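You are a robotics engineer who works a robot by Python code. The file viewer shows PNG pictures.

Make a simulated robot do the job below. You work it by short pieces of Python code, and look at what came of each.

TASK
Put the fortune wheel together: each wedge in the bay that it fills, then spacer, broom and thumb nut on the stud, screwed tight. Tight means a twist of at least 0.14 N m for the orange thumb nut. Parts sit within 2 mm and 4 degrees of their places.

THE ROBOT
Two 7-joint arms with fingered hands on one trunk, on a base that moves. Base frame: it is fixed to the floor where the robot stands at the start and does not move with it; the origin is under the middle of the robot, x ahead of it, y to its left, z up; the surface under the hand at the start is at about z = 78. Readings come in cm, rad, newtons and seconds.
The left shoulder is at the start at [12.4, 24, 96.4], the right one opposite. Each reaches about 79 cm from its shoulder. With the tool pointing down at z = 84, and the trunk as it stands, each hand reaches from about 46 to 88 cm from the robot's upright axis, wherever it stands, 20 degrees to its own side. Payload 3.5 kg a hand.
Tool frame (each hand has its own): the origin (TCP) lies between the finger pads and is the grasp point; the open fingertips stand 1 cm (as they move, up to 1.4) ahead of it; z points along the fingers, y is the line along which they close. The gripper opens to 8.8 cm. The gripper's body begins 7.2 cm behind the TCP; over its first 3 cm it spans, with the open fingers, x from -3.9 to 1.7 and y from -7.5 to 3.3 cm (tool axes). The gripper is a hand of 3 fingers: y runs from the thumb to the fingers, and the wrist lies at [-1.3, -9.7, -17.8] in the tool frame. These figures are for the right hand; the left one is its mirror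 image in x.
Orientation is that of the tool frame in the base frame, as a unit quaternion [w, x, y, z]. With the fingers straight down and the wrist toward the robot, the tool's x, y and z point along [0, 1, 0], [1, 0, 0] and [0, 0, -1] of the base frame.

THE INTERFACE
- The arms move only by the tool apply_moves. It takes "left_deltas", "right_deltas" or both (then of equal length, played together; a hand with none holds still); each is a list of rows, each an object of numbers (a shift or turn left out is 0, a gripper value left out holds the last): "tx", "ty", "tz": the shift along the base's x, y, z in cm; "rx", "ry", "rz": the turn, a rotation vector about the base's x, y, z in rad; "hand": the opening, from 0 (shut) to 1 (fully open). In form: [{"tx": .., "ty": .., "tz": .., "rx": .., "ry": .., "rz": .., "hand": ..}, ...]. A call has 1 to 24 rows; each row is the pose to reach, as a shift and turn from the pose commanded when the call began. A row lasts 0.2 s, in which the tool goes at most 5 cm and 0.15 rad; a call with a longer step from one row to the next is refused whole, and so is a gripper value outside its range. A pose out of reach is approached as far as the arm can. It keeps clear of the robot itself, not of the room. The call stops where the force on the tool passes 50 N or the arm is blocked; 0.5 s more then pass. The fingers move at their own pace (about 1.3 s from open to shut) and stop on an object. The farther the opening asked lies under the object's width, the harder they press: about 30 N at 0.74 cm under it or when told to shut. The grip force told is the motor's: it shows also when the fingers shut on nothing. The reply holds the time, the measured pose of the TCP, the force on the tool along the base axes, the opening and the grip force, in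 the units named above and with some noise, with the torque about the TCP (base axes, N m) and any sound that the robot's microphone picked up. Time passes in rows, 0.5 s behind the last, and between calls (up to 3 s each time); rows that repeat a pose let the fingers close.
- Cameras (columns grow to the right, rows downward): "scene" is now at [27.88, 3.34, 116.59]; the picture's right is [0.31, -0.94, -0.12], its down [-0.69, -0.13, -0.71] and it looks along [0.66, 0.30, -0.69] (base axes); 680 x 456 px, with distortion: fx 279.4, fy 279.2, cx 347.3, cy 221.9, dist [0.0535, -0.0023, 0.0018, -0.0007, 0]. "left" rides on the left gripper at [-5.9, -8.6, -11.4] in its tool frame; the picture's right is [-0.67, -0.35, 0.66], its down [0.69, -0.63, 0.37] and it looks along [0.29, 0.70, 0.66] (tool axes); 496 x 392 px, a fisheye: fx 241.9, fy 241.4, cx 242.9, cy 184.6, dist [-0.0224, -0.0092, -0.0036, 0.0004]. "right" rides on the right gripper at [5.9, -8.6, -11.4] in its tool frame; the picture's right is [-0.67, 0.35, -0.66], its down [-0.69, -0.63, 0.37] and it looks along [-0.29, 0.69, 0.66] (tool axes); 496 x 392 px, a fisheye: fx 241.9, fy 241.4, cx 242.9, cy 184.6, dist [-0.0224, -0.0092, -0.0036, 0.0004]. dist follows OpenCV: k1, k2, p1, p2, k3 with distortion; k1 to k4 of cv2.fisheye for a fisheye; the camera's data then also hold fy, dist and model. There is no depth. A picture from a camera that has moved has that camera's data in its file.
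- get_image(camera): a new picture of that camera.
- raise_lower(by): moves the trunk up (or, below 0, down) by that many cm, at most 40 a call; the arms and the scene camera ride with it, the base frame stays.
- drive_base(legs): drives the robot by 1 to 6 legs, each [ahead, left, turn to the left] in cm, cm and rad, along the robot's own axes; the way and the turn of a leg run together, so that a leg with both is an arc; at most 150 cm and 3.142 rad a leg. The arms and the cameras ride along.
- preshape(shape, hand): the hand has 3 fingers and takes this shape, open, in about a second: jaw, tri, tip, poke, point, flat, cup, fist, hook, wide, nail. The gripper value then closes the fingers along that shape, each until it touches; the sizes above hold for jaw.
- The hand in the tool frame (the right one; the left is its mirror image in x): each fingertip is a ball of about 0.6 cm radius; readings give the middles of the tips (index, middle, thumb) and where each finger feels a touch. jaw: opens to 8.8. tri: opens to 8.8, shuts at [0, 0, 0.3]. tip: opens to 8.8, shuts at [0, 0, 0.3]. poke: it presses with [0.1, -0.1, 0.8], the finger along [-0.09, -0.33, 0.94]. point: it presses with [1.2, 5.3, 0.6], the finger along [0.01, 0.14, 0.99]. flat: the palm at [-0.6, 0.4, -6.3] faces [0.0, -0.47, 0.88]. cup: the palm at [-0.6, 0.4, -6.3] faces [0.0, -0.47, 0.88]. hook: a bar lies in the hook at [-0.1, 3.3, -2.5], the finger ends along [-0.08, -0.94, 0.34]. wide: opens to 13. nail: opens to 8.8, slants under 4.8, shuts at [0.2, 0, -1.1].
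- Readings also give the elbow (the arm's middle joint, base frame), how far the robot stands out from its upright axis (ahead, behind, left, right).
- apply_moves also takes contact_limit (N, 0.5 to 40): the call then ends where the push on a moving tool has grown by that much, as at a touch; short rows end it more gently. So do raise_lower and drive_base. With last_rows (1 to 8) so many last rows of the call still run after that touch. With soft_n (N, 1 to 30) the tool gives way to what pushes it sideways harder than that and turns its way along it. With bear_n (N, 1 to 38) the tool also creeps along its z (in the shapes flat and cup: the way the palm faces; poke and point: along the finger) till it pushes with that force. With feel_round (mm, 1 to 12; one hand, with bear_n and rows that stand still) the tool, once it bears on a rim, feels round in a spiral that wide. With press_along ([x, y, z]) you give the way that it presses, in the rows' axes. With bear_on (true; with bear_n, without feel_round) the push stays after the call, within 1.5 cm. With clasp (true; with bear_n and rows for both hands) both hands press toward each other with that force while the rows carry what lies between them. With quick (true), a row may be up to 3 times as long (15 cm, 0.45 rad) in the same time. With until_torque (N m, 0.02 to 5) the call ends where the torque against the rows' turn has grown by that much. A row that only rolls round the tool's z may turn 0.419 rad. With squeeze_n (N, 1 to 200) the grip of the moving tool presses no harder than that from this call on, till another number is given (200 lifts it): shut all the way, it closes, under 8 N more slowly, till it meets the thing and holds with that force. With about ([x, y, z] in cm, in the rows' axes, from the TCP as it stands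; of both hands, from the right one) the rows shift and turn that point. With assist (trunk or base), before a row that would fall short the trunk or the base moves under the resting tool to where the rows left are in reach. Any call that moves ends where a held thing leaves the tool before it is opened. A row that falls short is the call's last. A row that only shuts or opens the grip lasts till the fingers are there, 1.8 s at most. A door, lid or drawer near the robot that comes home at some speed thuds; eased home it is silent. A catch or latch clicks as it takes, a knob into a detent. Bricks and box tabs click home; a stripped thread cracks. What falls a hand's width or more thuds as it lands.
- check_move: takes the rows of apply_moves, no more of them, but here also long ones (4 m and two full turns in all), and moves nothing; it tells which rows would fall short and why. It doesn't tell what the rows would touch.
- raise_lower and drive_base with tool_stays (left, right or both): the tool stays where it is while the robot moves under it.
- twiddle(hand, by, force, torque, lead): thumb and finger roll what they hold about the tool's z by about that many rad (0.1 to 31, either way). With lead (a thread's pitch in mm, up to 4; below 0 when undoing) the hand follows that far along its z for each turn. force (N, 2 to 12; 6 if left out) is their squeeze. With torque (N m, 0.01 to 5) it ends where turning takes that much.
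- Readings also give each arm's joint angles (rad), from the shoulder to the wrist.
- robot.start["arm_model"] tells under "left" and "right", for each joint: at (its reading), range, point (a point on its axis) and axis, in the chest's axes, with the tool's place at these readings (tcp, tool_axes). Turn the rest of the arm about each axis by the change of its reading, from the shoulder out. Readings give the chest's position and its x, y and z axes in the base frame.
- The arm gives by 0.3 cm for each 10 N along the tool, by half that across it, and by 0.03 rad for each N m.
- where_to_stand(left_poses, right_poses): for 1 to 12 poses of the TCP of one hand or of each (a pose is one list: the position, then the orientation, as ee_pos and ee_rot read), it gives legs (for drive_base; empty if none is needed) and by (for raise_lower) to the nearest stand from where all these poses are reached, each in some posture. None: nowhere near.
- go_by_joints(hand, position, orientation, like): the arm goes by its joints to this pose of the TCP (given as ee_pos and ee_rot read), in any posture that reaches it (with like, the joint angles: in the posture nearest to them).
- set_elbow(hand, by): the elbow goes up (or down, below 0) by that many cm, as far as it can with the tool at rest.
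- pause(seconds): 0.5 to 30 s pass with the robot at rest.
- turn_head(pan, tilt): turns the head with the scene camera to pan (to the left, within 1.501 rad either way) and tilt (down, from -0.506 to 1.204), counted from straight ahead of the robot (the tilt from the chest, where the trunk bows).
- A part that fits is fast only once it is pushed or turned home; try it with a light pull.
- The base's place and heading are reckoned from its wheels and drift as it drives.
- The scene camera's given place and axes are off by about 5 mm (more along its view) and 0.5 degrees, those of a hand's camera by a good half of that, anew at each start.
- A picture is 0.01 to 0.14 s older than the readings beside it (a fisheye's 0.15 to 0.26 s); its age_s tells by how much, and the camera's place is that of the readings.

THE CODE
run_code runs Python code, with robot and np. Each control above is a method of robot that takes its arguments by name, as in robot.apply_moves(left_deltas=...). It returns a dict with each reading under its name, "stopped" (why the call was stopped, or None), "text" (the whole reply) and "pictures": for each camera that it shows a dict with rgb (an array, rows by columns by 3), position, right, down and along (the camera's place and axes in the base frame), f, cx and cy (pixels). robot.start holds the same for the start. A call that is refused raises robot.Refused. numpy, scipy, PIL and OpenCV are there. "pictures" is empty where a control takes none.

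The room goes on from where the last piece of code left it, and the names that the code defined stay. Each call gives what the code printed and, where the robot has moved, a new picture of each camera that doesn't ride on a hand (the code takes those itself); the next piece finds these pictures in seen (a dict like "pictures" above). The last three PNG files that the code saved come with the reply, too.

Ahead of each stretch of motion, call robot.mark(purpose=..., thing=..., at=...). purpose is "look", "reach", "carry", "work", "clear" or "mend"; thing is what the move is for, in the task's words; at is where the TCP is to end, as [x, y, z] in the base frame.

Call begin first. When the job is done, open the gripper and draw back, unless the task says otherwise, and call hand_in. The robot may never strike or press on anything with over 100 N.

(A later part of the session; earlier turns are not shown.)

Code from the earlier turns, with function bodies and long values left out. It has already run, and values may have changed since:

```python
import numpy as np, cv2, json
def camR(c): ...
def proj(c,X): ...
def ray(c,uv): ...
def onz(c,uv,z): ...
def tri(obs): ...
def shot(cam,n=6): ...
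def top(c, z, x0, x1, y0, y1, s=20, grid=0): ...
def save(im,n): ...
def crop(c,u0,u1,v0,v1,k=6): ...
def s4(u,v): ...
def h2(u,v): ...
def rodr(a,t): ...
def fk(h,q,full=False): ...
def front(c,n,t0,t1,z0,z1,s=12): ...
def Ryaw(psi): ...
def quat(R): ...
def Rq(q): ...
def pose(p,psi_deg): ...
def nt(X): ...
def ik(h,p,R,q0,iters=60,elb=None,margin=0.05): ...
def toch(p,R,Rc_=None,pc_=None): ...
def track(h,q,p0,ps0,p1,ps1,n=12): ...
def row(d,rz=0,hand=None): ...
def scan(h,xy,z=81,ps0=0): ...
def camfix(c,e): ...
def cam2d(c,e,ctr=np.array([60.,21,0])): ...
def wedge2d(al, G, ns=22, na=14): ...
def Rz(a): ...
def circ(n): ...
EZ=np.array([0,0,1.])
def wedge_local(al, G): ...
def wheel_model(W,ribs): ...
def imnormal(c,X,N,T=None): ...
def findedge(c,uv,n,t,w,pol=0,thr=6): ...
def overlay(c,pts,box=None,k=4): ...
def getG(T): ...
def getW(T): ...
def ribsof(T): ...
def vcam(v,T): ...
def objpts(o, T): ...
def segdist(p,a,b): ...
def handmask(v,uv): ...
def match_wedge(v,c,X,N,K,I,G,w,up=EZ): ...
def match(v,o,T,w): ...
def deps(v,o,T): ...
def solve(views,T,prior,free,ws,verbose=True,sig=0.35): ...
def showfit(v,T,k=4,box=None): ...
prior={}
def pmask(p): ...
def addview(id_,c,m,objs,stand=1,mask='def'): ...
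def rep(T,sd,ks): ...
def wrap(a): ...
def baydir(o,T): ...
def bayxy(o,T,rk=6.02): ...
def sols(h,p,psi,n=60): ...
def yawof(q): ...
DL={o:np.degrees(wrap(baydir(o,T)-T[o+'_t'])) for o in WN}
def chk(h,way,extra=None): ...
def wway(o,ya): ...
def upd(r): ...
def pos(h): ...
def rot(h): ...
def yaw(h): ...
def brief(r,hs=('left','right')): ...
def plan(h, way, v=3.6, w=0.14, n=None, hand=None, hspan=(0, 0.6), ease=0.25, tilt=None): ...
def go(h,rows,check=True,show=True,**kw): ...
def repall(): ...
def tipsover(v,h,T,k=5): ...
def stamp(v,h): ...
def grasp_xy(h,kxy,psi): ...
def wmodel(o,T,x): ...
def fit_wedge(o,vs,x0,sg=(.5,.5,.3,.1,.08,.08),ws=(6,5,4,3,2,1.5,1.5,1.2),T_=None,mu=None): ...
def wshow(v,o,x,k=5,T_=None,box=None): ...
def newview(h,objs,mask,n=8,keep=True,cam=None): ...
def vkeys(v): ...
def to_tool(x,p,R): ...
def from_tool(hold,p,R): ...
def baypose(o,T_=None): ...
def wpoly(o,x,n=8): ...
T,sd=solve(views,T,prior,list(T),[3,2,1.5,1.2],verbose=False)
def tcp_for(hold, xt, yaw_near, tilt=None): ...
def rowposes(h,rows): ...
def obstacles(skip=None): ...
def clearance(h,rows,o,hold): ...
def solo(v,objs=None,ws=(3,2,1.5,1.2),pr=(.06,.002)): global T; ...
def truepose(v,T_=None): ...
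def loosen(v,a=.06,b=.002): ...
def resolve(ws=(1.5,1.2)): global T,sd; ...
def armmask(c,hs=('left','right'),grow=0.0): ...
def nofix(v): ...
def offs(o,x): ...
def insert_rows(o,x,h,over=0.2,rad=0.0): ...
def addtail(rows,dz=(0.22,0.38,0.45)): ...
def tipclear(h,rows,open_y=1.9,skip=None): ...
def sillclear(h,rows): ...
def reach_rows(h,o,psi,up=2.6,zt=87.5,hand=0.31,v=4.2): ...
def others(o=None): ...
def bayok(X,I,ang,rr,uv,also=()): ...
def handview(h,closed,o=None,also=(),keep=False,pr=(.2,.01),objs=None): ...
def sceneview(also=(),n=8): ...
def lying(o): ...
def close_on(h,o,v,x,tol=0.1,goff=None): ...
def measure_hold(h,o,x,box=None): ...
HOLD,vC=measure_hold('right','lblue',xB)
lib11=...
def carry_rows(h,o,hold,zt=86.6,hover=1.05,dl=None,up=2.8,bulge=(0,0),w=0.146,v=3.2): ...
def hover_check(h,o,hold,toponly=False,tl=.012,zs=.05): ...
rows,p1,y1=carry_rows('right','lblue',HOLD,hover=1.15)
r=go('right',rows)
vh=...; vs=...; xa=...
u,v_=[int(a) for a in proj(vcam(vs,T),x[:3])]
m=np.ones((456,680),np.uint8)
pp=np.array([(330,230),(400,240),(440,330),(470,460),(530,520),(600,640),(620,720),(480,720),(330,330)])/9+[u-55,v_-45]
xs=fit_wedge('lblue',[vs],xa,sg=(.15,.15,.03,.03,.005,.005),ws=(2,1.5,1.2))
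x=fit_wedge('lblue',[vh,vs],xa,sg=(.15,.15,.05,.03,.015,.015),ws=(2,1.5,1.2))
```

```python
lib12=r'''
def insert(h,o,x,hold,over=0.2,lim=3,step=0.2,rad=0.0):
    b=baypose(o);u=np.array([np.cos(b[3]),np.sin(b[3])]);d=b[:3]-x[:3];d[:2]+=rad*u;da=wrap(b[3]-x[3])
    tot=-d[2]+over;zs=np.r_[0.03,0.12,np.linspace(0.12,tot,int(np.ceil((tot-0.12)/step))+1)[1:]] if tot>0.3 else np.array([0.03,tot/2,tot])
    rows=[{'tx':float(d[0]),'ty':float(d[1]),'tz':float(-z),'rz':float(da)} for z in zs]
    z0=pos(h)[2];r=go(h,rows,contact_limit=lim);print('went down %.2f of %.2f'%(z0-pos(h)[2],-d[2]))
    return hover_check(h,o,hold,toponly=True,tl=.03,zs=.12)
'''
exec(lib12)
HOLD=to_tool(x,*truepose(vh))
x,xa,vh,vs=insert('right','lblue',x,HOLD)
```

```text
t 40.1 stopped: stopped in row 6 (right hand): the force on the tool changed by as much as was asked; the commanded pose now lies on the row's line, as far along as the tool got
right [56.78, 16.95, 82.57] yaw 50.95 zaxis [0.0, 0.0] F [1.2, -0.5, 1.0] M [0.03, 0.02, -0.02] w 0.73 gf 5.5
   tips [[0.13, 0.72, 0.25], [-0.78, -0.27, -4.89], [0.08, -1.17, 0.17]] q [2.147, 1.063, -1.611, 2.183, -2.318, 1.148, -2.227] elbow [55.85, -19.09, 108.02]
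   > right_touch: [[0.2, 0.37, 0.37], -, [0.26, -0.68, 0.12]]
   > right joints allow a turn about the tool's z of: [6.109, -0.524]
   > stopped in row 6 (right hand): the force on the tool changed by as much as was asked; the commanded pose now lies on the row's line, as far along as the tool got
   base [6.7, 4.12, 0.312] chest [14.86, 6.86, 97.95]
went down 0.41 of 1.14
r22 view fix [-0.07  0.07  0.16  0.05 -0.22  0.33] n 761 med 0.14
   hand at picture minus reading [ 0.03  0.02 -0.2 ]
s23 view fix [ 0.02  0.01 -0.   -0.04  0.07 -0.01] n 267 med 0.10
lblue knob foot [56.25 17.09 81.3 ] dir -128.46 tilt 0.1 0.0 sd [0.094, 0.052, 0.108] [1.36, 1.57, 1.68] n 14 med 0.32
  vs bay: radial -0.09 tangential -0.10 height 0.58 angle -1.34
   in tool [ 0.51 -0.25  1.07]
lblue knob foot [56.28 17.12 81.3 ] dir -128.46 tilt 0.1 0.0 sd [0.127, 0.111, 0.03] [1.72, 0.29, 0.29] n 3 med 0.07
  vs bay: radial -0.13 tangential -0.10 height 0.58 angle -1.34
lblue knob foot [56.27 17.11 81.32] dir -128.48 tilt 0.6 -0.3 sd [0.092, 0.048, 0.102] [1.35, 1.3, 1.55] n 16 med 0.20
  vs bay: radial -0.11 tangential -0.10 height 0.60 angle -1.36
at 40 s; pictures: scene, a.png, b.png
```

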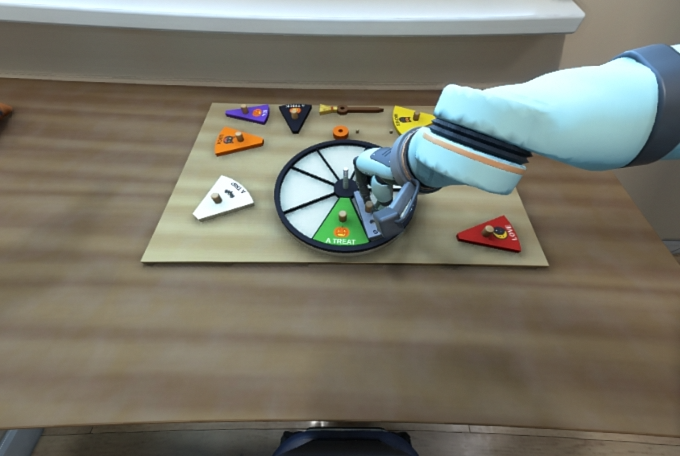

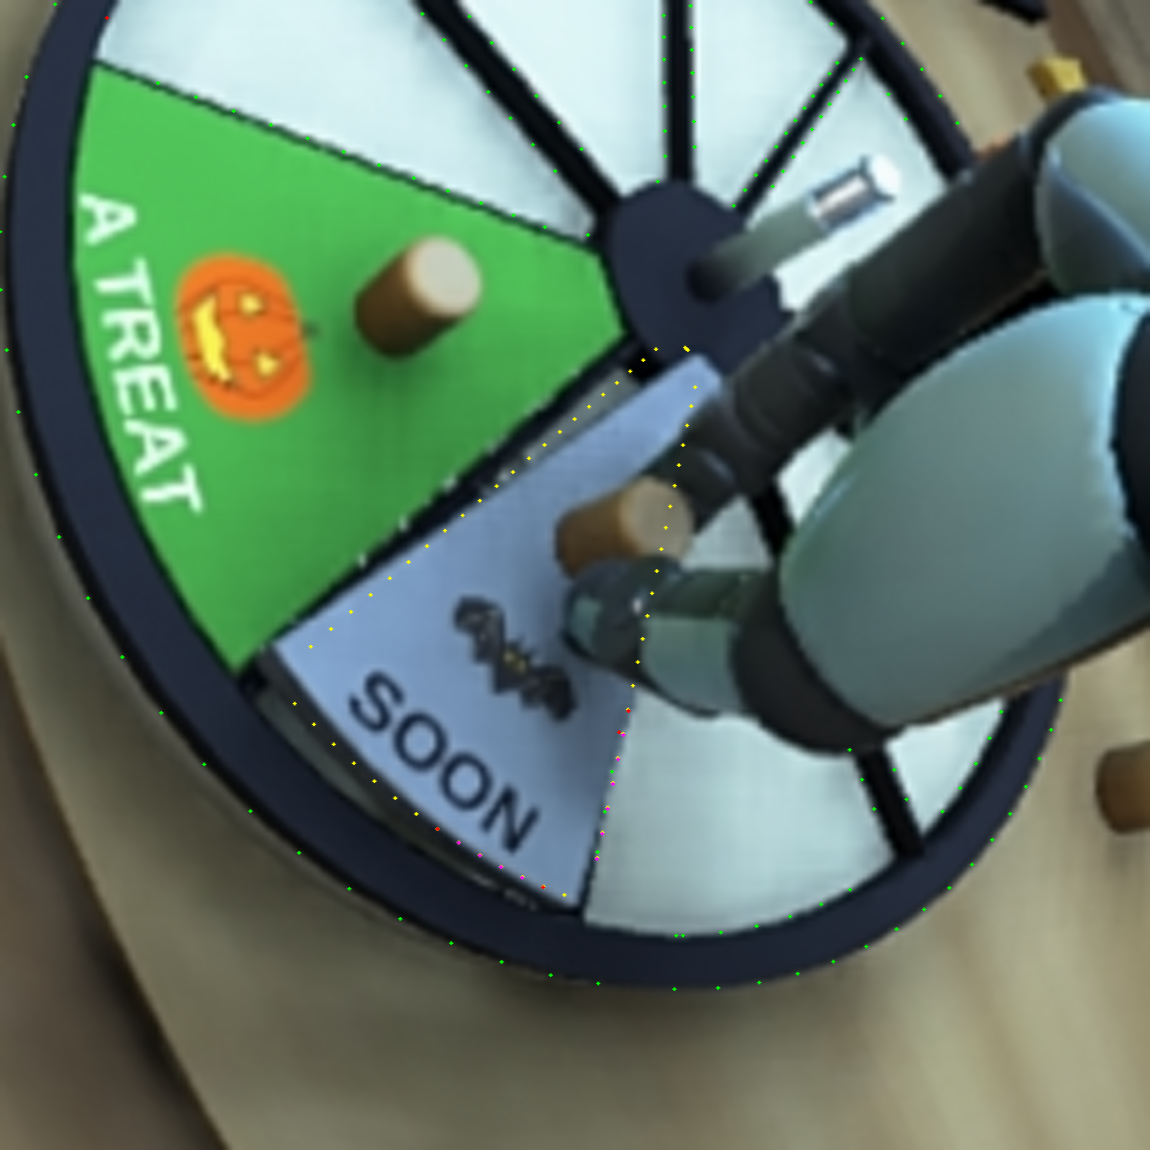

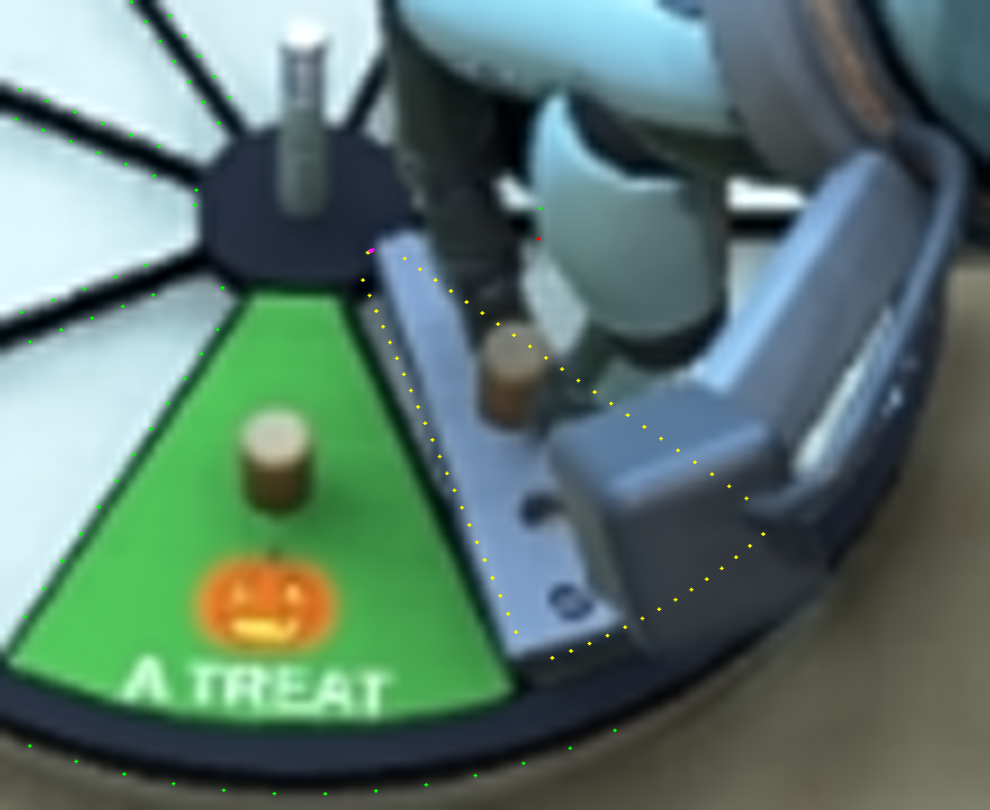

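```python
save(crop(vh['c'],130,280,170,320,8),'c.png')
vh['toponly']=vs['toponly']=False
u,v_=[int(a) for a in proj(vcam(vs,T),x[:3])]
m=np.ones((456,680),np.uint8);pp=np.array([(350,215),(410,215),(455,330),(480,460),(540,520),(610,620),(630,700),(490,700),(350,330)])/9+[u-55,v_-45]
cv2.fillPoly(m,[np.round(pp).astype(np.int32)],0);vs['mask']=m
x0=x.copy();x0[3]-=np.radians(6)
xa=fit_wedge('lblue',[vh],x0,sg=(.2,.2,.2,.15,.1,.1),ws=(8,6,5,4,3,2,1.5,1.2));offs('lblue',xa)
x=fit_wedge('lblue',[vh,vs],xa,sg=(.2,.2,.2,.15,.1,.1),ws=(3,2,1.5,1.2));offs('lblue',x)
print(to_tool(x,*truepose(vh))[0])
save(wshow(vh,'lblue',x,8,box=(130,280,170,320)),'a.png');save(wshow(vs,'lblue',x,12,box=(u-35,u+35,v_-30,v_+40)),'b.png')
```

```text
lblue knob foot [56.39 17.01 81.39] dir -131.93 tilt 1.0 2.3 sd [0.105, 0.032, 0.172] [2.19, 3.14, 2.89] n 34 med 0.11
  vs bay: radial -0.11 tangential 0.05 height 0.67 angle -4.81
lblue knob foot [56.37 17.02 81.43] dir -131.34 tilt 2.2 2.8 sd [0.074, 0.024, 0.119] [1.66, 2.3, 2.25] n 52 med 0.12
  vs bay: radial -0.10 tangential 0.04 height 0.71 angle -4.22
[ 0.37 -0.23  0.93]
at 40 s; pictures: c.png, a.png, b.png
```

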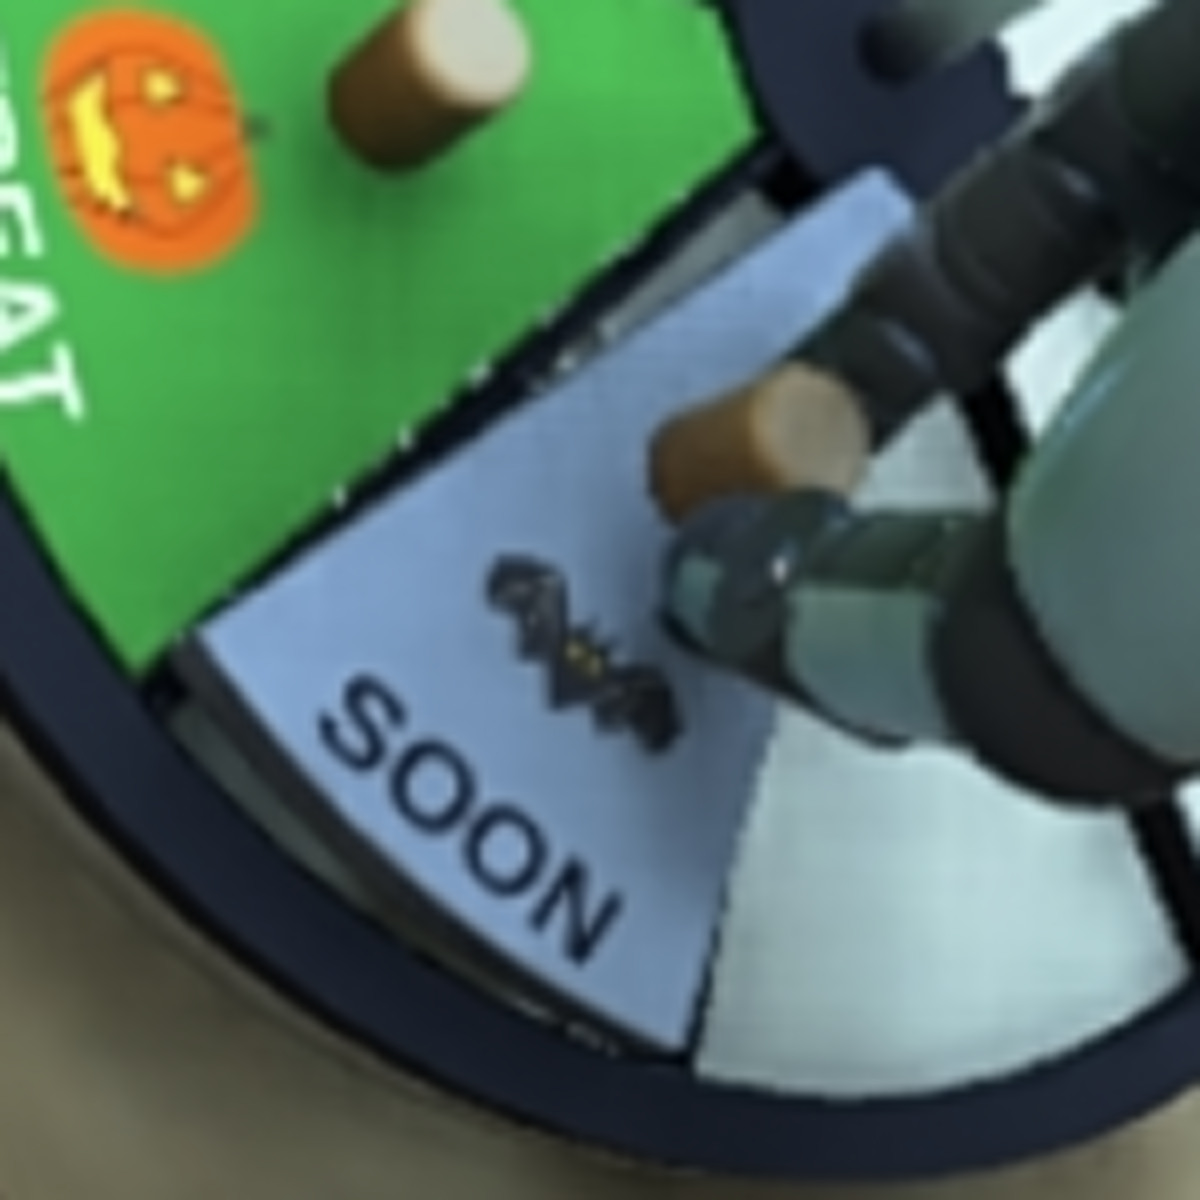

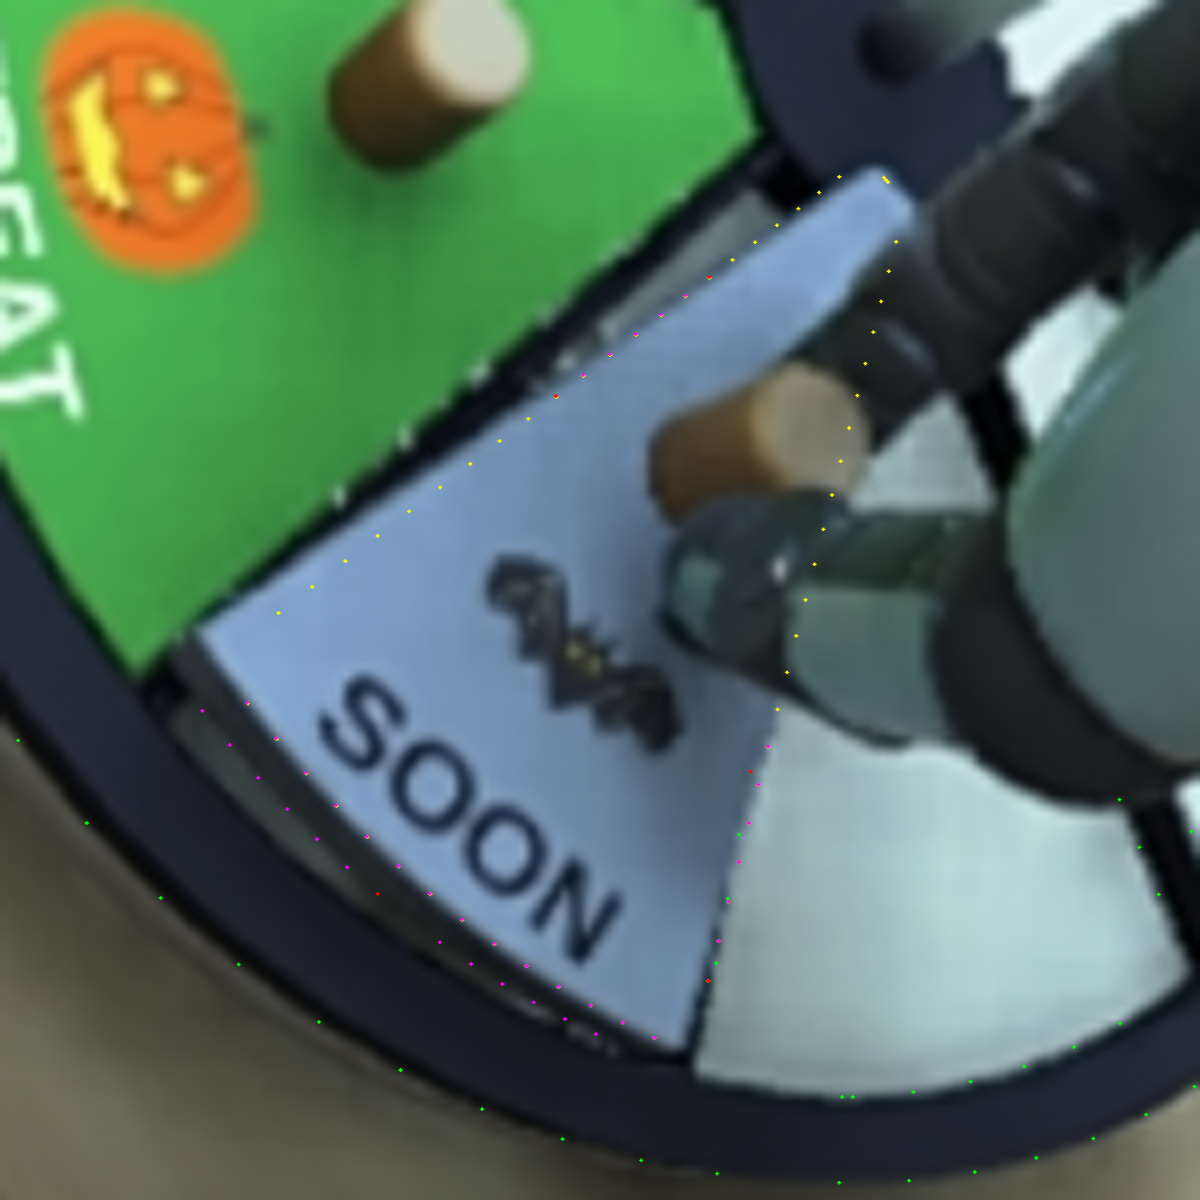

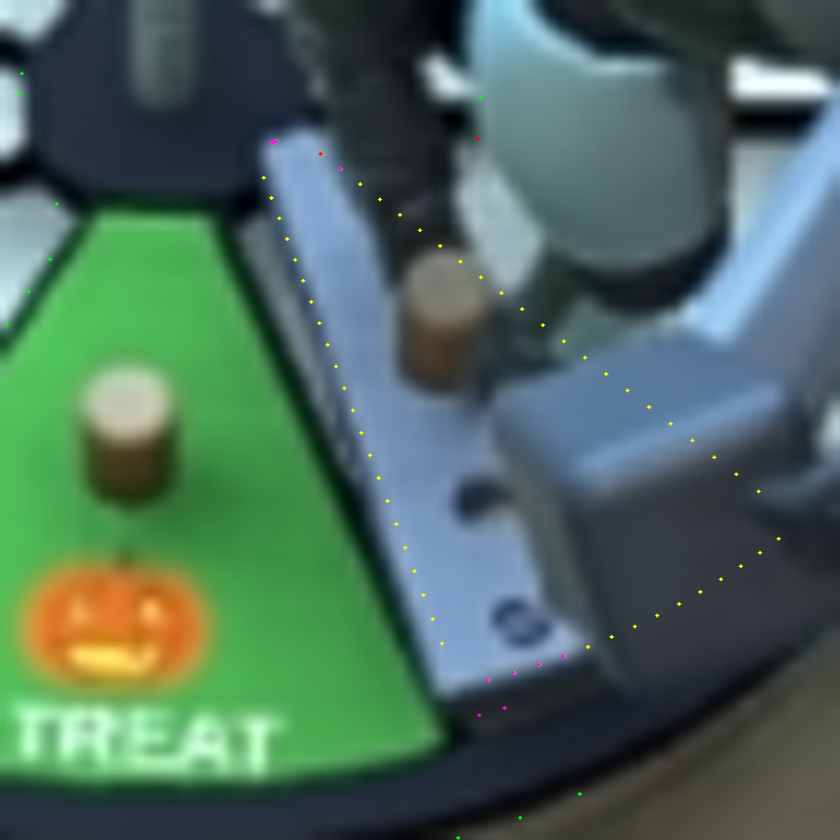

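```python
def mk_closed(h):
    a=np.array([(1200,0),(1030,105),(920,195),(850,285),(800,350),(850,385),(880,440),(1010,380),(1200,300)])/8+[130,170]
    b=np.array([(1200,300),(1010,380),(1000,505),(850,510),(780,500),(705,520),(672,565),(668,630),(780,700),(900,745),(970,745),(1080,805),(1200,790)])/8+[130,170]
    c=np.array([(316,135),(300,148),(278,160),(278,268),(337,243),(373,300),(373,392),(496,392),(496,156),(466,156),(416,193),(366,146)],float)
    m=np.zeros((392,496),np.uint8)
    for p in (a,b,c):
        if h=='left': p=np.c_[2*242.9-p[:,0],p[:,1]]
        cv2.fillPoly(m,[np.round(p).astype(np.int32)],1)
    return cv2.dilate(m,cv2.getStructuringElement(cv2.MORPH_ELLIPSE,(5,5)))
MKC={h:mk_closed(h) for h in ('left','right')}
lib13=r'''
def match_wedge(v,c,X,N,K,I,G,w,up=EZ):
    uv,n,t=imnormal(c,X,N,np.cross(up,N));V=c['position']-X;V/=np.linalg.norm(V,axis=1)[:,None]
    face=(V*N).sum(1)
    sep=np.abs(((proj(c,X-up*G['th'])-uv)*n).sum(1))
    foot=X[K==3].mean(0);a,b=proj(c,np.array([foot,foot+up*G['kh']]));pr=c['f']*G['kr']/np.linalg.norm(foot-c['position'])
    free=segdist(uv,a,b)>pr+2.5
    thin=(K==0)&(face>=0)&(sep<=1.8)
    use=((K==0)&(~thin|bool(v.get('thin',False)))&free)|((K==1)&(face>0)&(sep>2.2)&free)|((K==2)&(face<-0.05))|((K==2)&(face>0.2))|((K==3)&(face>0.05))
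    use&=handmask(v,uv)
    q,ok,b_=findedge(v['c'],uv,n,t,w)
    q1,ok1,b1=findedge(v['c'],uv,n,t,w,-1,4);q2,ok2,b2=findedge(v['c'],uv,n,t,w,1,4)
    m=((K==0)|(K==2))&(face>0)&~thin;q[m]=q1[m];ok[m]=ok1[m]
    m=(K==1);q[m]=q2[m];ok[m]=ok2[m]
    wt=np.where(K>=2,0.5,1.0)*np.where((K<2)&(face>0)&(sep<3),0.6,1)
    i=np.where(use&ok)[0];return i,q[i],n[i],wt[i]
'''
exec(lib13)
vh['mask']=MKC['right'];vh['thin']=vs['thin']=True
x0=x.copy();x0[3]-=np.radians(2)
xa=fit_wedge('lblue',[vh],x0,sg=(.2,.2,.2,.15,.1,.1),ws=(6,5,4,3,2,1.5,1.2));offs('lblue',xa)
x=fit_wedge('lblue',[vh,vs],xa,sg=(.2,.2,.2,.15,.1,.1),ws=(3,2,1.5,1.2));offs('lblue',x)
print(to_tool(x,*truepose(vh))[0]);print(wpoly('lblue',x,3)[:,2]-T['th']-T['zf'])
save(wshow(vh,'lblue',x,8,box=(130,280,170,320)),'a.png');save(wshow(vs,'lblue',x,12,box=(u-35,u+35,v_-30,v_+40)),'b.png')
```

```text
lblue knob foot [56.35 17.03 81.48] dir -133.94 tilt -0.4 -0.2 sd [0.047, 0.018, 0.073] [0.54, 0.98, 1.22] n 70 med 0.22
  vs bay: radial -0.09 tangential 0.01 height 0.76 angle -6.82
lblue knob foot [56.34 17.03 81.48] dir -134.06 tilt -0.7 -0.5 sd [0.045, 0.016, 0.07] [0.48, 0.91, 1.1] n 102 med 0.16
  vs bay: radial -0.09 tangential 0.01 height 0.76 angle -6.94
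[ 0.4  -0.24  0.89]
[0.73 0.77 0.8  0.76 0.75]
at 40 s; pictures: a.png, b.png
```

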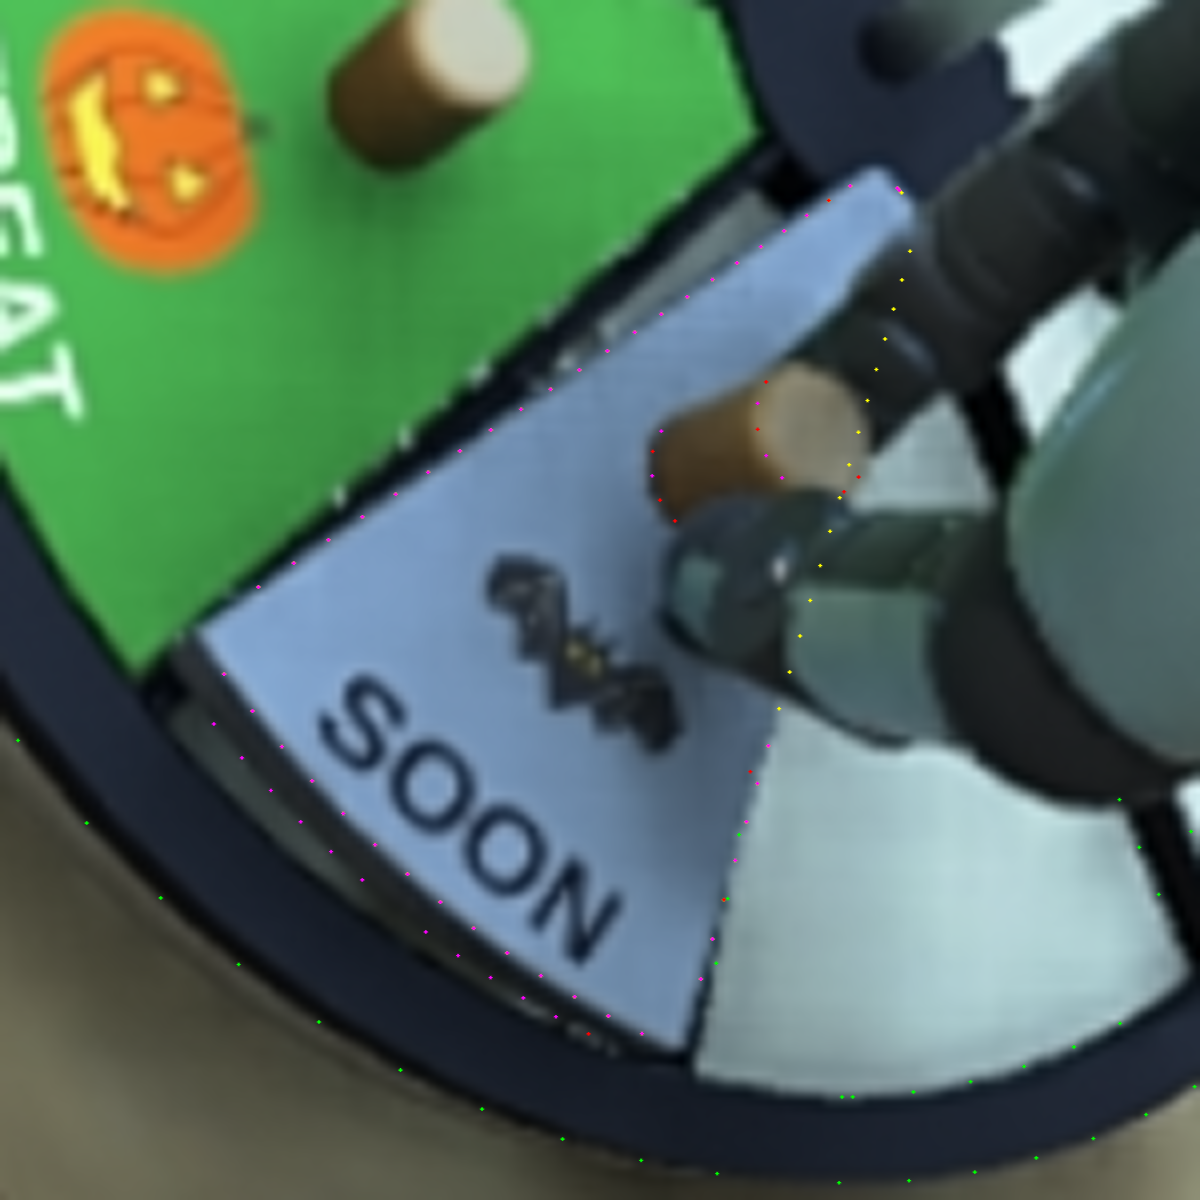

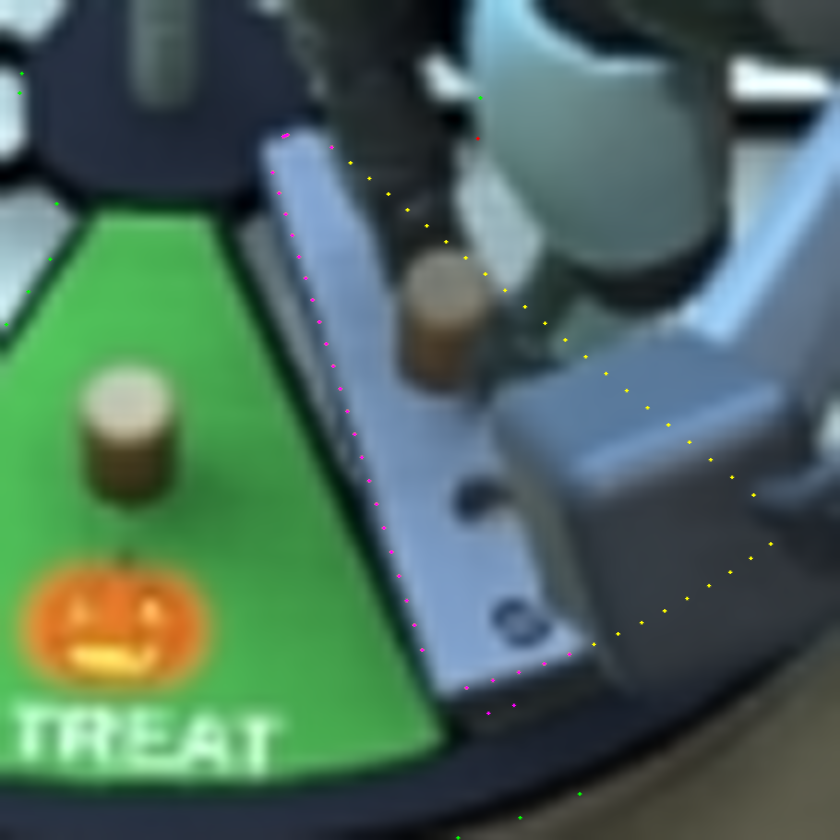

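```python
T['kr']=0.58;prior['kr']=(0.58,0.002)
lib14=r'''
def adjust_rows(h,o,x,dz,n=3,settle=2,rad=0.0):
    b=baypose(o);u=np.array([np.cos(b[3]),np.sin(b[3])]);da=wrap(b[3]-x[3]);d=b[:2]+rad*u-x[:2]
    k=x[:2]-pos(h)[:2];d=d+k-Rz(da)[:2,:2]@k
    dz=np.atleast_1d(dz);rows=[]
    for i,z in enumerate(dz):
        f=min(1,(i+1)/n);f=f*f*(3-2*f);rows.append({'tx':float(d[0]*f),'ty':float(d[1]*f),'tz':float(z),'rz':float(da*f)})
    return rows
def hover_check(h,o,hold,toponly=False,tl=.025,zs=.08,smask=None,ws=(6,5,4,3,2,1.5,1.2),x0=None):
    vh=handview(h,True,o,also=[o]);vs=sceneview(also=[o]);vh['toponly']=vs['toponly']=toponly;vh['thin']=vs['thin']=True
    vs['mask']=armmask(vcam(vs,T),grow=-0.3) if smask is None else smask
    x0=from_tool(hold,*truepose(vh)) if x0 is None else x0;sg=(.15,.15,zs,.1,tl,tl)
    xa=fit_wedge(o,[vh],x0,sg=sg,ws=ws);offs(o,xa);print('   in tool',to_tool(xa,*truepose(vh))[0])
    x=fit_wedge(o,[vh,vs],xa,sg=sg,ws=(3,2,1.5,1.2),mu=x0);offs(o,x);print('   corner heights',wpoly(o,x,3)[:,2]-T['th']-T['zf'])
    save(wshow(vh,o,x,5,box=(100,330,120,350) if h=='right' else (156,386,120,350)),'a.png')
    u,v_=proj(vcam(vs,T),x[:3]);u=int(u);v_=int(v_);save(wshow(vs,o,x,9,box=(u-55,u+55,v_-45,v_+45)),'b.png')
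    return x,xa,vh,vs
'''
exec(lib14)
HOLD=to_tool(x,*truepose(vh));smk=vs['mask']
robot.mark(purpose="mend",thing="light blue wedge",at=list(pos('right')-[0,0,0.7]))
rows=adjust_rows('right','lblue',x,[0.2,0.25,0.25,0.2,0.15,0.12],n=3)
r=go('right',rows,squeeze_n=5)
x,xa,vh,vs=hover_check('right','lblue',HOLD,smask=smk)
```

```text
t 41.4 stopped: None
right [56.75, 16.78, 82.65] yaw 58.06 zaxis [-3.0, 3.0] F [2.7, -0.1, 1.4] M [0.03, 0.02, -0.04] w 0.49 gf 2.8
   tips [[0.14, 0.29, 0.32], [-0.72, -0.27, -4.45], [-0.03, -0.79, 0.1]] q [2.128, 1.093, -1.6, 2.169, -2.229, 1.047, -2.368] elbow [55.88, -20.12, 107.53]
   > right_touch: [[0.47, 0.1, 0.33], -, -]
   > right joints allow a turn about the tool's z of: [6.109, -0.349]
   base [6.7, 4.12, 0.312] chest [14.87, 6.84, 97.96]
r24 view fix [ 0.18 -0.07  0.13  0.21 -0.02  0.14] n 838 med 0.15
   hand at picture minus reading [0.19 0.14 0.07]
s25 view fix [ 0.02  0.02 -0.02 -0.03  0.06 -0.  ] n 271 med 0.09
lblue knob foot [56.42 16.99 81.82] dir -122.33 tilt -0.4 -1.0 sd [0.047, 0.03, 0.078] [0.92, 1.32, 1.28] n 24 med 0.34
  vs bay: radial -0.10 tangential 0.09 height 1.11 angle 4.79
   in tool [ 0.47 -0.22  0.89]
lblue knob foot [56.4  16.99 81.81] dir -121.94 tilt -0.7 -0.8 sd [0.051, 0.031, 0.076] [0.96, 1.27, 1.23] n 38 med 0.41
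  vs bay: radial -0.09 tangential 0.08 height 1.09 angle 5.18
   corner heights [1.06 1.11 1.15 1.08 1.07]
at 41 s; pictures: scene, a.png, b.png
```

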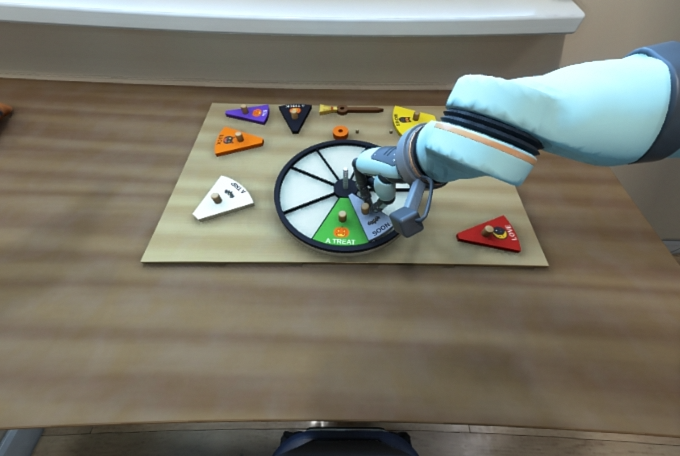

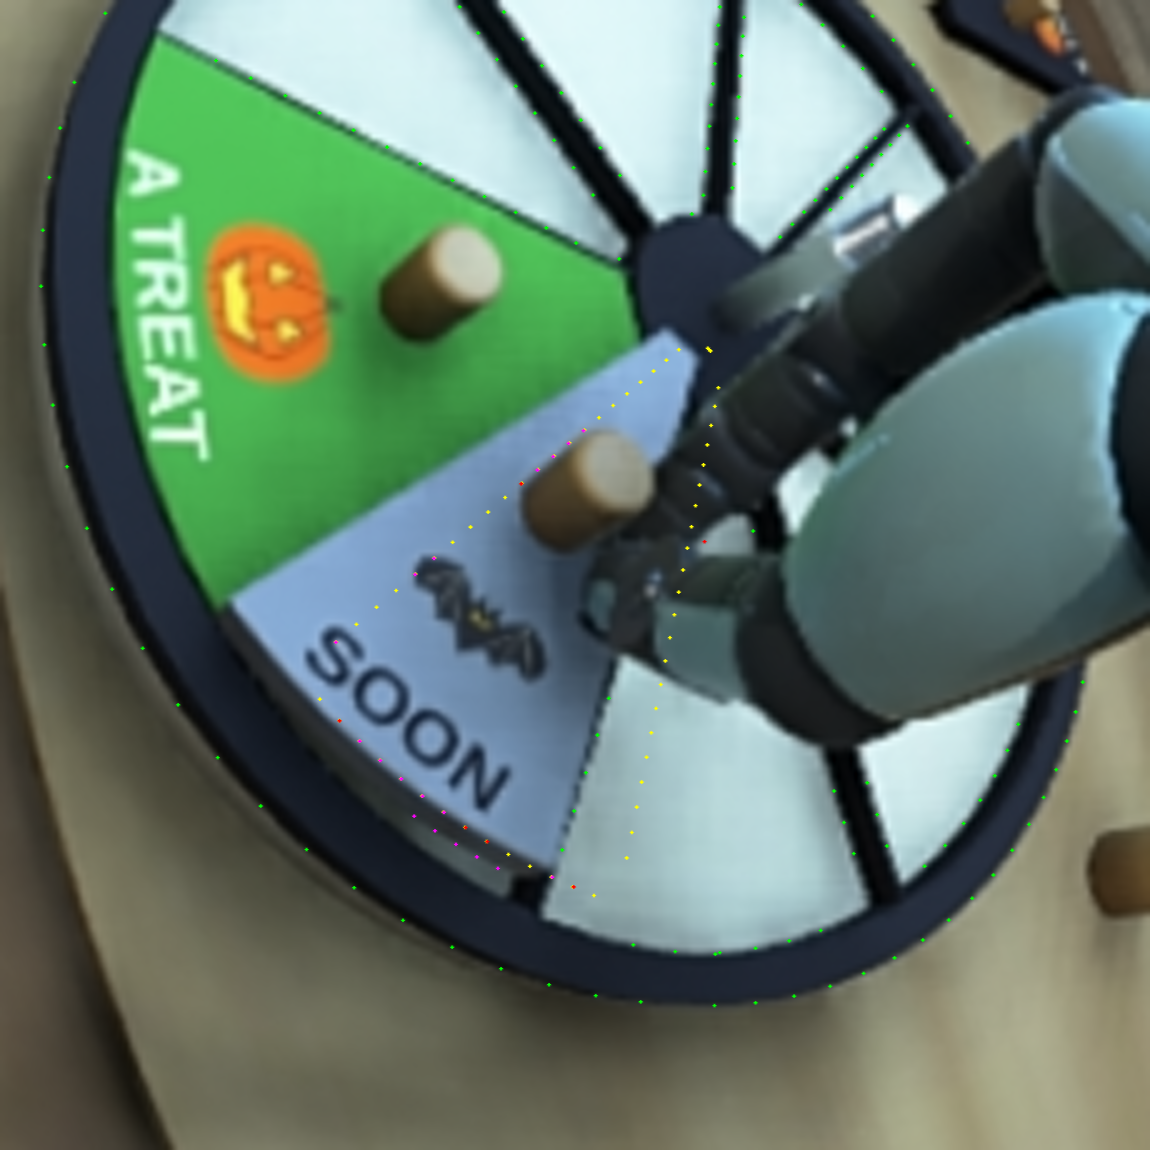

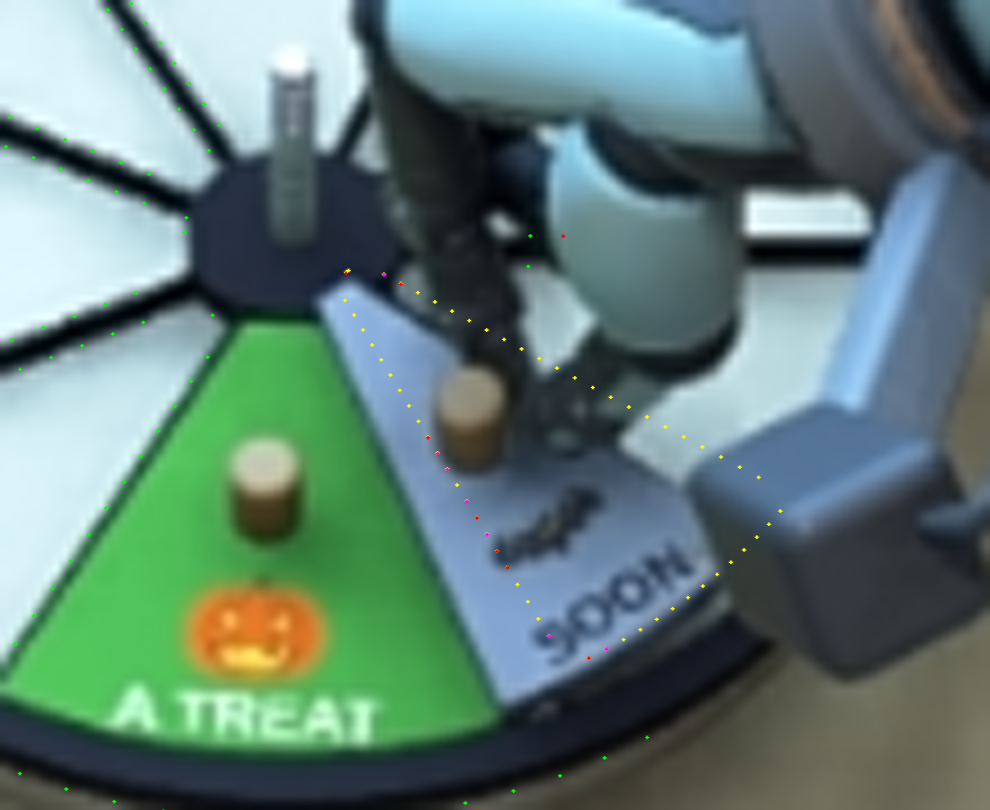

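```python
b=baypose('lblue');u_=np.array([np.cos(b[3]),np.sin(b[3])]);tg=np.array([-u_[1],u_[0]])
x0=b.copy();x0[:2]+=-0.6*tg-0.1*u_;x0[2]+=0.75;x0[3]-=np.radians(3)
vs['mask']=armmask(vcam(vs,T),grow=-0.5)
xa=fit_wedge('lblue',[vh],x0,sg=(.4,.4,.1,.15,.05,.05),ws=(7,6,5,4,3,2,1.5,1.2));offs('lblue',xa)
x=fit_wedge('lblue',[vh,vs],xa,sg=(.4,.4,.1,.15,.05,.05),ws=(3,2,1.5,1.2));offs('lblue',x)
print(to_tool(x,*truepose(vh))[0]);print(wpoly('lblue',x,3)[:,2]-T['th']-T['zf'])
save(wshow(vh,'lblue',x,8,box=(130,280,170,320)),'a.png');save(wshow(vs,'lblue',x,12,box=(u-35,u+35,v_-30,v_+40)),'b.png')
```

```text
lblue knob foot [55.86 17.39 81.56] dir -127.22 tilt -5.0 -3.7 sd [0.034, 0.023, 0.063] [0.31, 0.89, 0.99] n 70 med 0.14
  vs bay: radial -0.09 tangential -0.60 height 0.85 angle -0.10
lblue knob foot [55.85 17.39 81.59] dir -127.43 tilt -5.7 -4.5 sd [0.031, 0.02, 0.056] [0.27, 0.83, 0.91] n 128 med 0.09
  vs bay: radial -0.08 tangential -0.60 height 0.87 angle -0.31
[ 1.16 -0.19  1.13]
[0.7  1.01 1.29 0.79 0.71]
at 41 s; pictures: a.png, b.png
```

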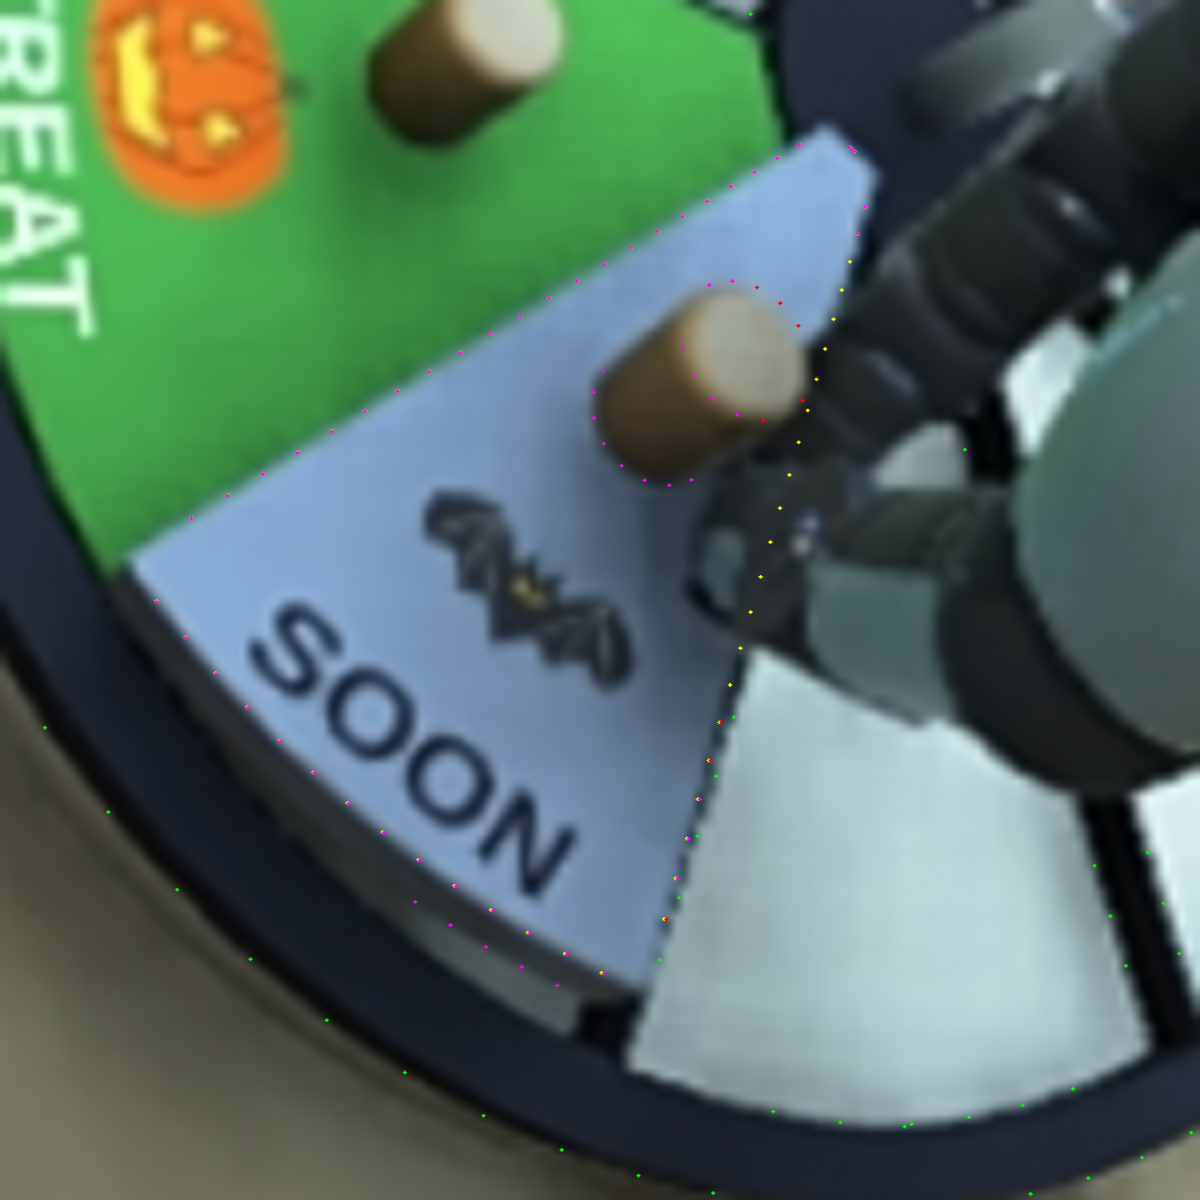

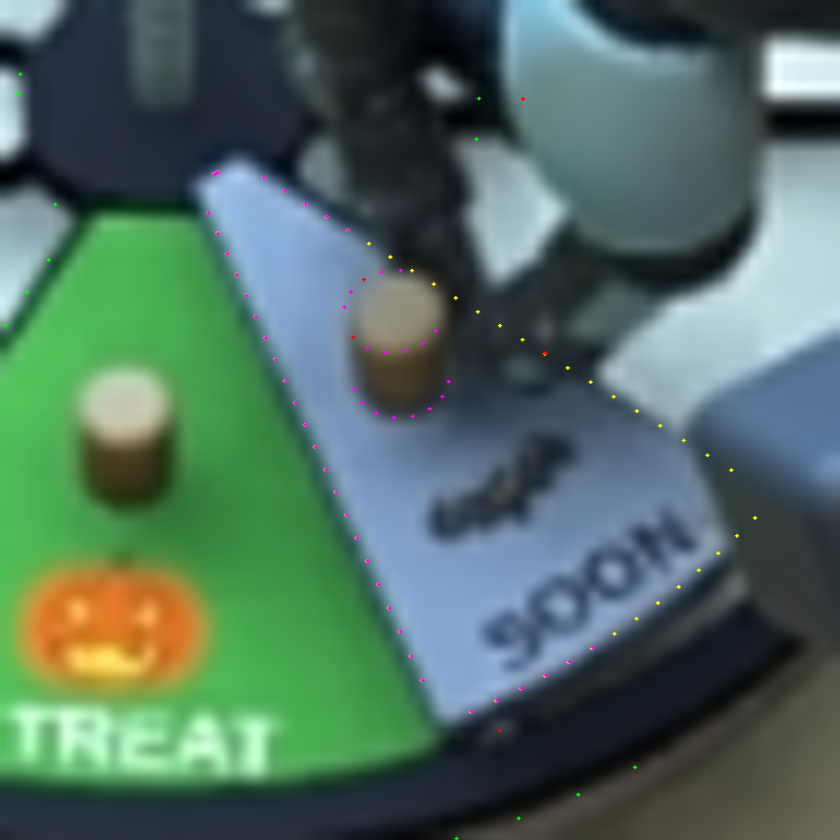

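```python
r=go('right',[{'hand':0.31}],check=False)
vh=handview('right',False,'lblue',also=['lblue']);vs=sceneview(also=['lblue']);vs['mask']=armmask(vcam(vs,T),grow=-0.5);vh['thin']=vs['thin']=True
x0=x.copy();x0[4:]=0
xa=fit_wedge('lblue',[vh],x0,sg=(.4,.4,.3,.15,.15,.15),ws=(7,6,5,4,3,2,1.5,1.2));offs('lblue',xa)
x=fit_wedge('lblue',[vh,vs],xa,sg=(.4,.4,.3,.15,.15,.15),ws=(3,2,1.5,1.2));offs('lblue',x)
print(to_tool(x,*truepose(vh))[0]);print(wpoly('lblue',x,3)[:,2]-T['th']-T['zf'])
save(wshow(vh,'lblue',x,8,box=(130,280,170,320)),'a.png');save(wshow(vs,'lblue',x,12,box=(u-35,u+35,v_-30,v_+40)),'b.png')
```

```text
t 42.6 stopped: None
right [56.69, 16.89, 82.71] yaw 58.06 zaxis [-3.0, 3.0] F [-0.1, -0.6, 0.5] M [-0.01, 0.0, 0.02] w 2.61 gf 0.0
   tips [[-0.01, 2.03, 0.24], [-0.74, -0.28, -3.94], [-0.04, -2.04, 0.33]] q [2.128, 1.093, -1.6, 2.171, -2.231, 1.047, -2.367] elbow [55.88, -20.12, 107.53]
   > left_mean force: [-0.29, -0.1, 0.15]
   > right_mean force: [0.97, -0.07, 0.52]
   > right joints allow a turn about the tool's z of: [6.109, -0.349]
   base [6.7, 4.12, 0.312] chest [14.85, 6.85, 97.96]
r26 view fix [ 0.08  0.05  0.13  0.25 -0.03  0.07] n 803 med 0.15
   hand at picture minus reading [ 0.15  0.04 -0.05]
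s27 view fix [ 0.02  0.01 -0.01 -0.03  0.06 -0.  ] n 275 med 0.10
lblue knob foot [55.78 16.98 81.87] dir -127.59 tilt 0.4 3.5 sd [0.057, 0.027, 0.121] [0.64, 1.47, 1.51] n 55 med 0.21
  vs bay: radial 0.29 tangential -0.42 height 1.16 angle -0.47
lblue knob foot [55.77 17.   81.87] dir -127.25 tilt 0.6 3.1 sd [0.052, 0.026, 0.103] [0.56, 1.2, 1.39] n 116 med 0.38
  vs bay: radial 0.28 tangential -0.43 height 1.15 angle -0.13
[ 0.93 -0.51  0.8 ]
[1.37 1.25 1.13 1.04 1.07]
at 43 s; pictures: scene, a.png, b.png
```

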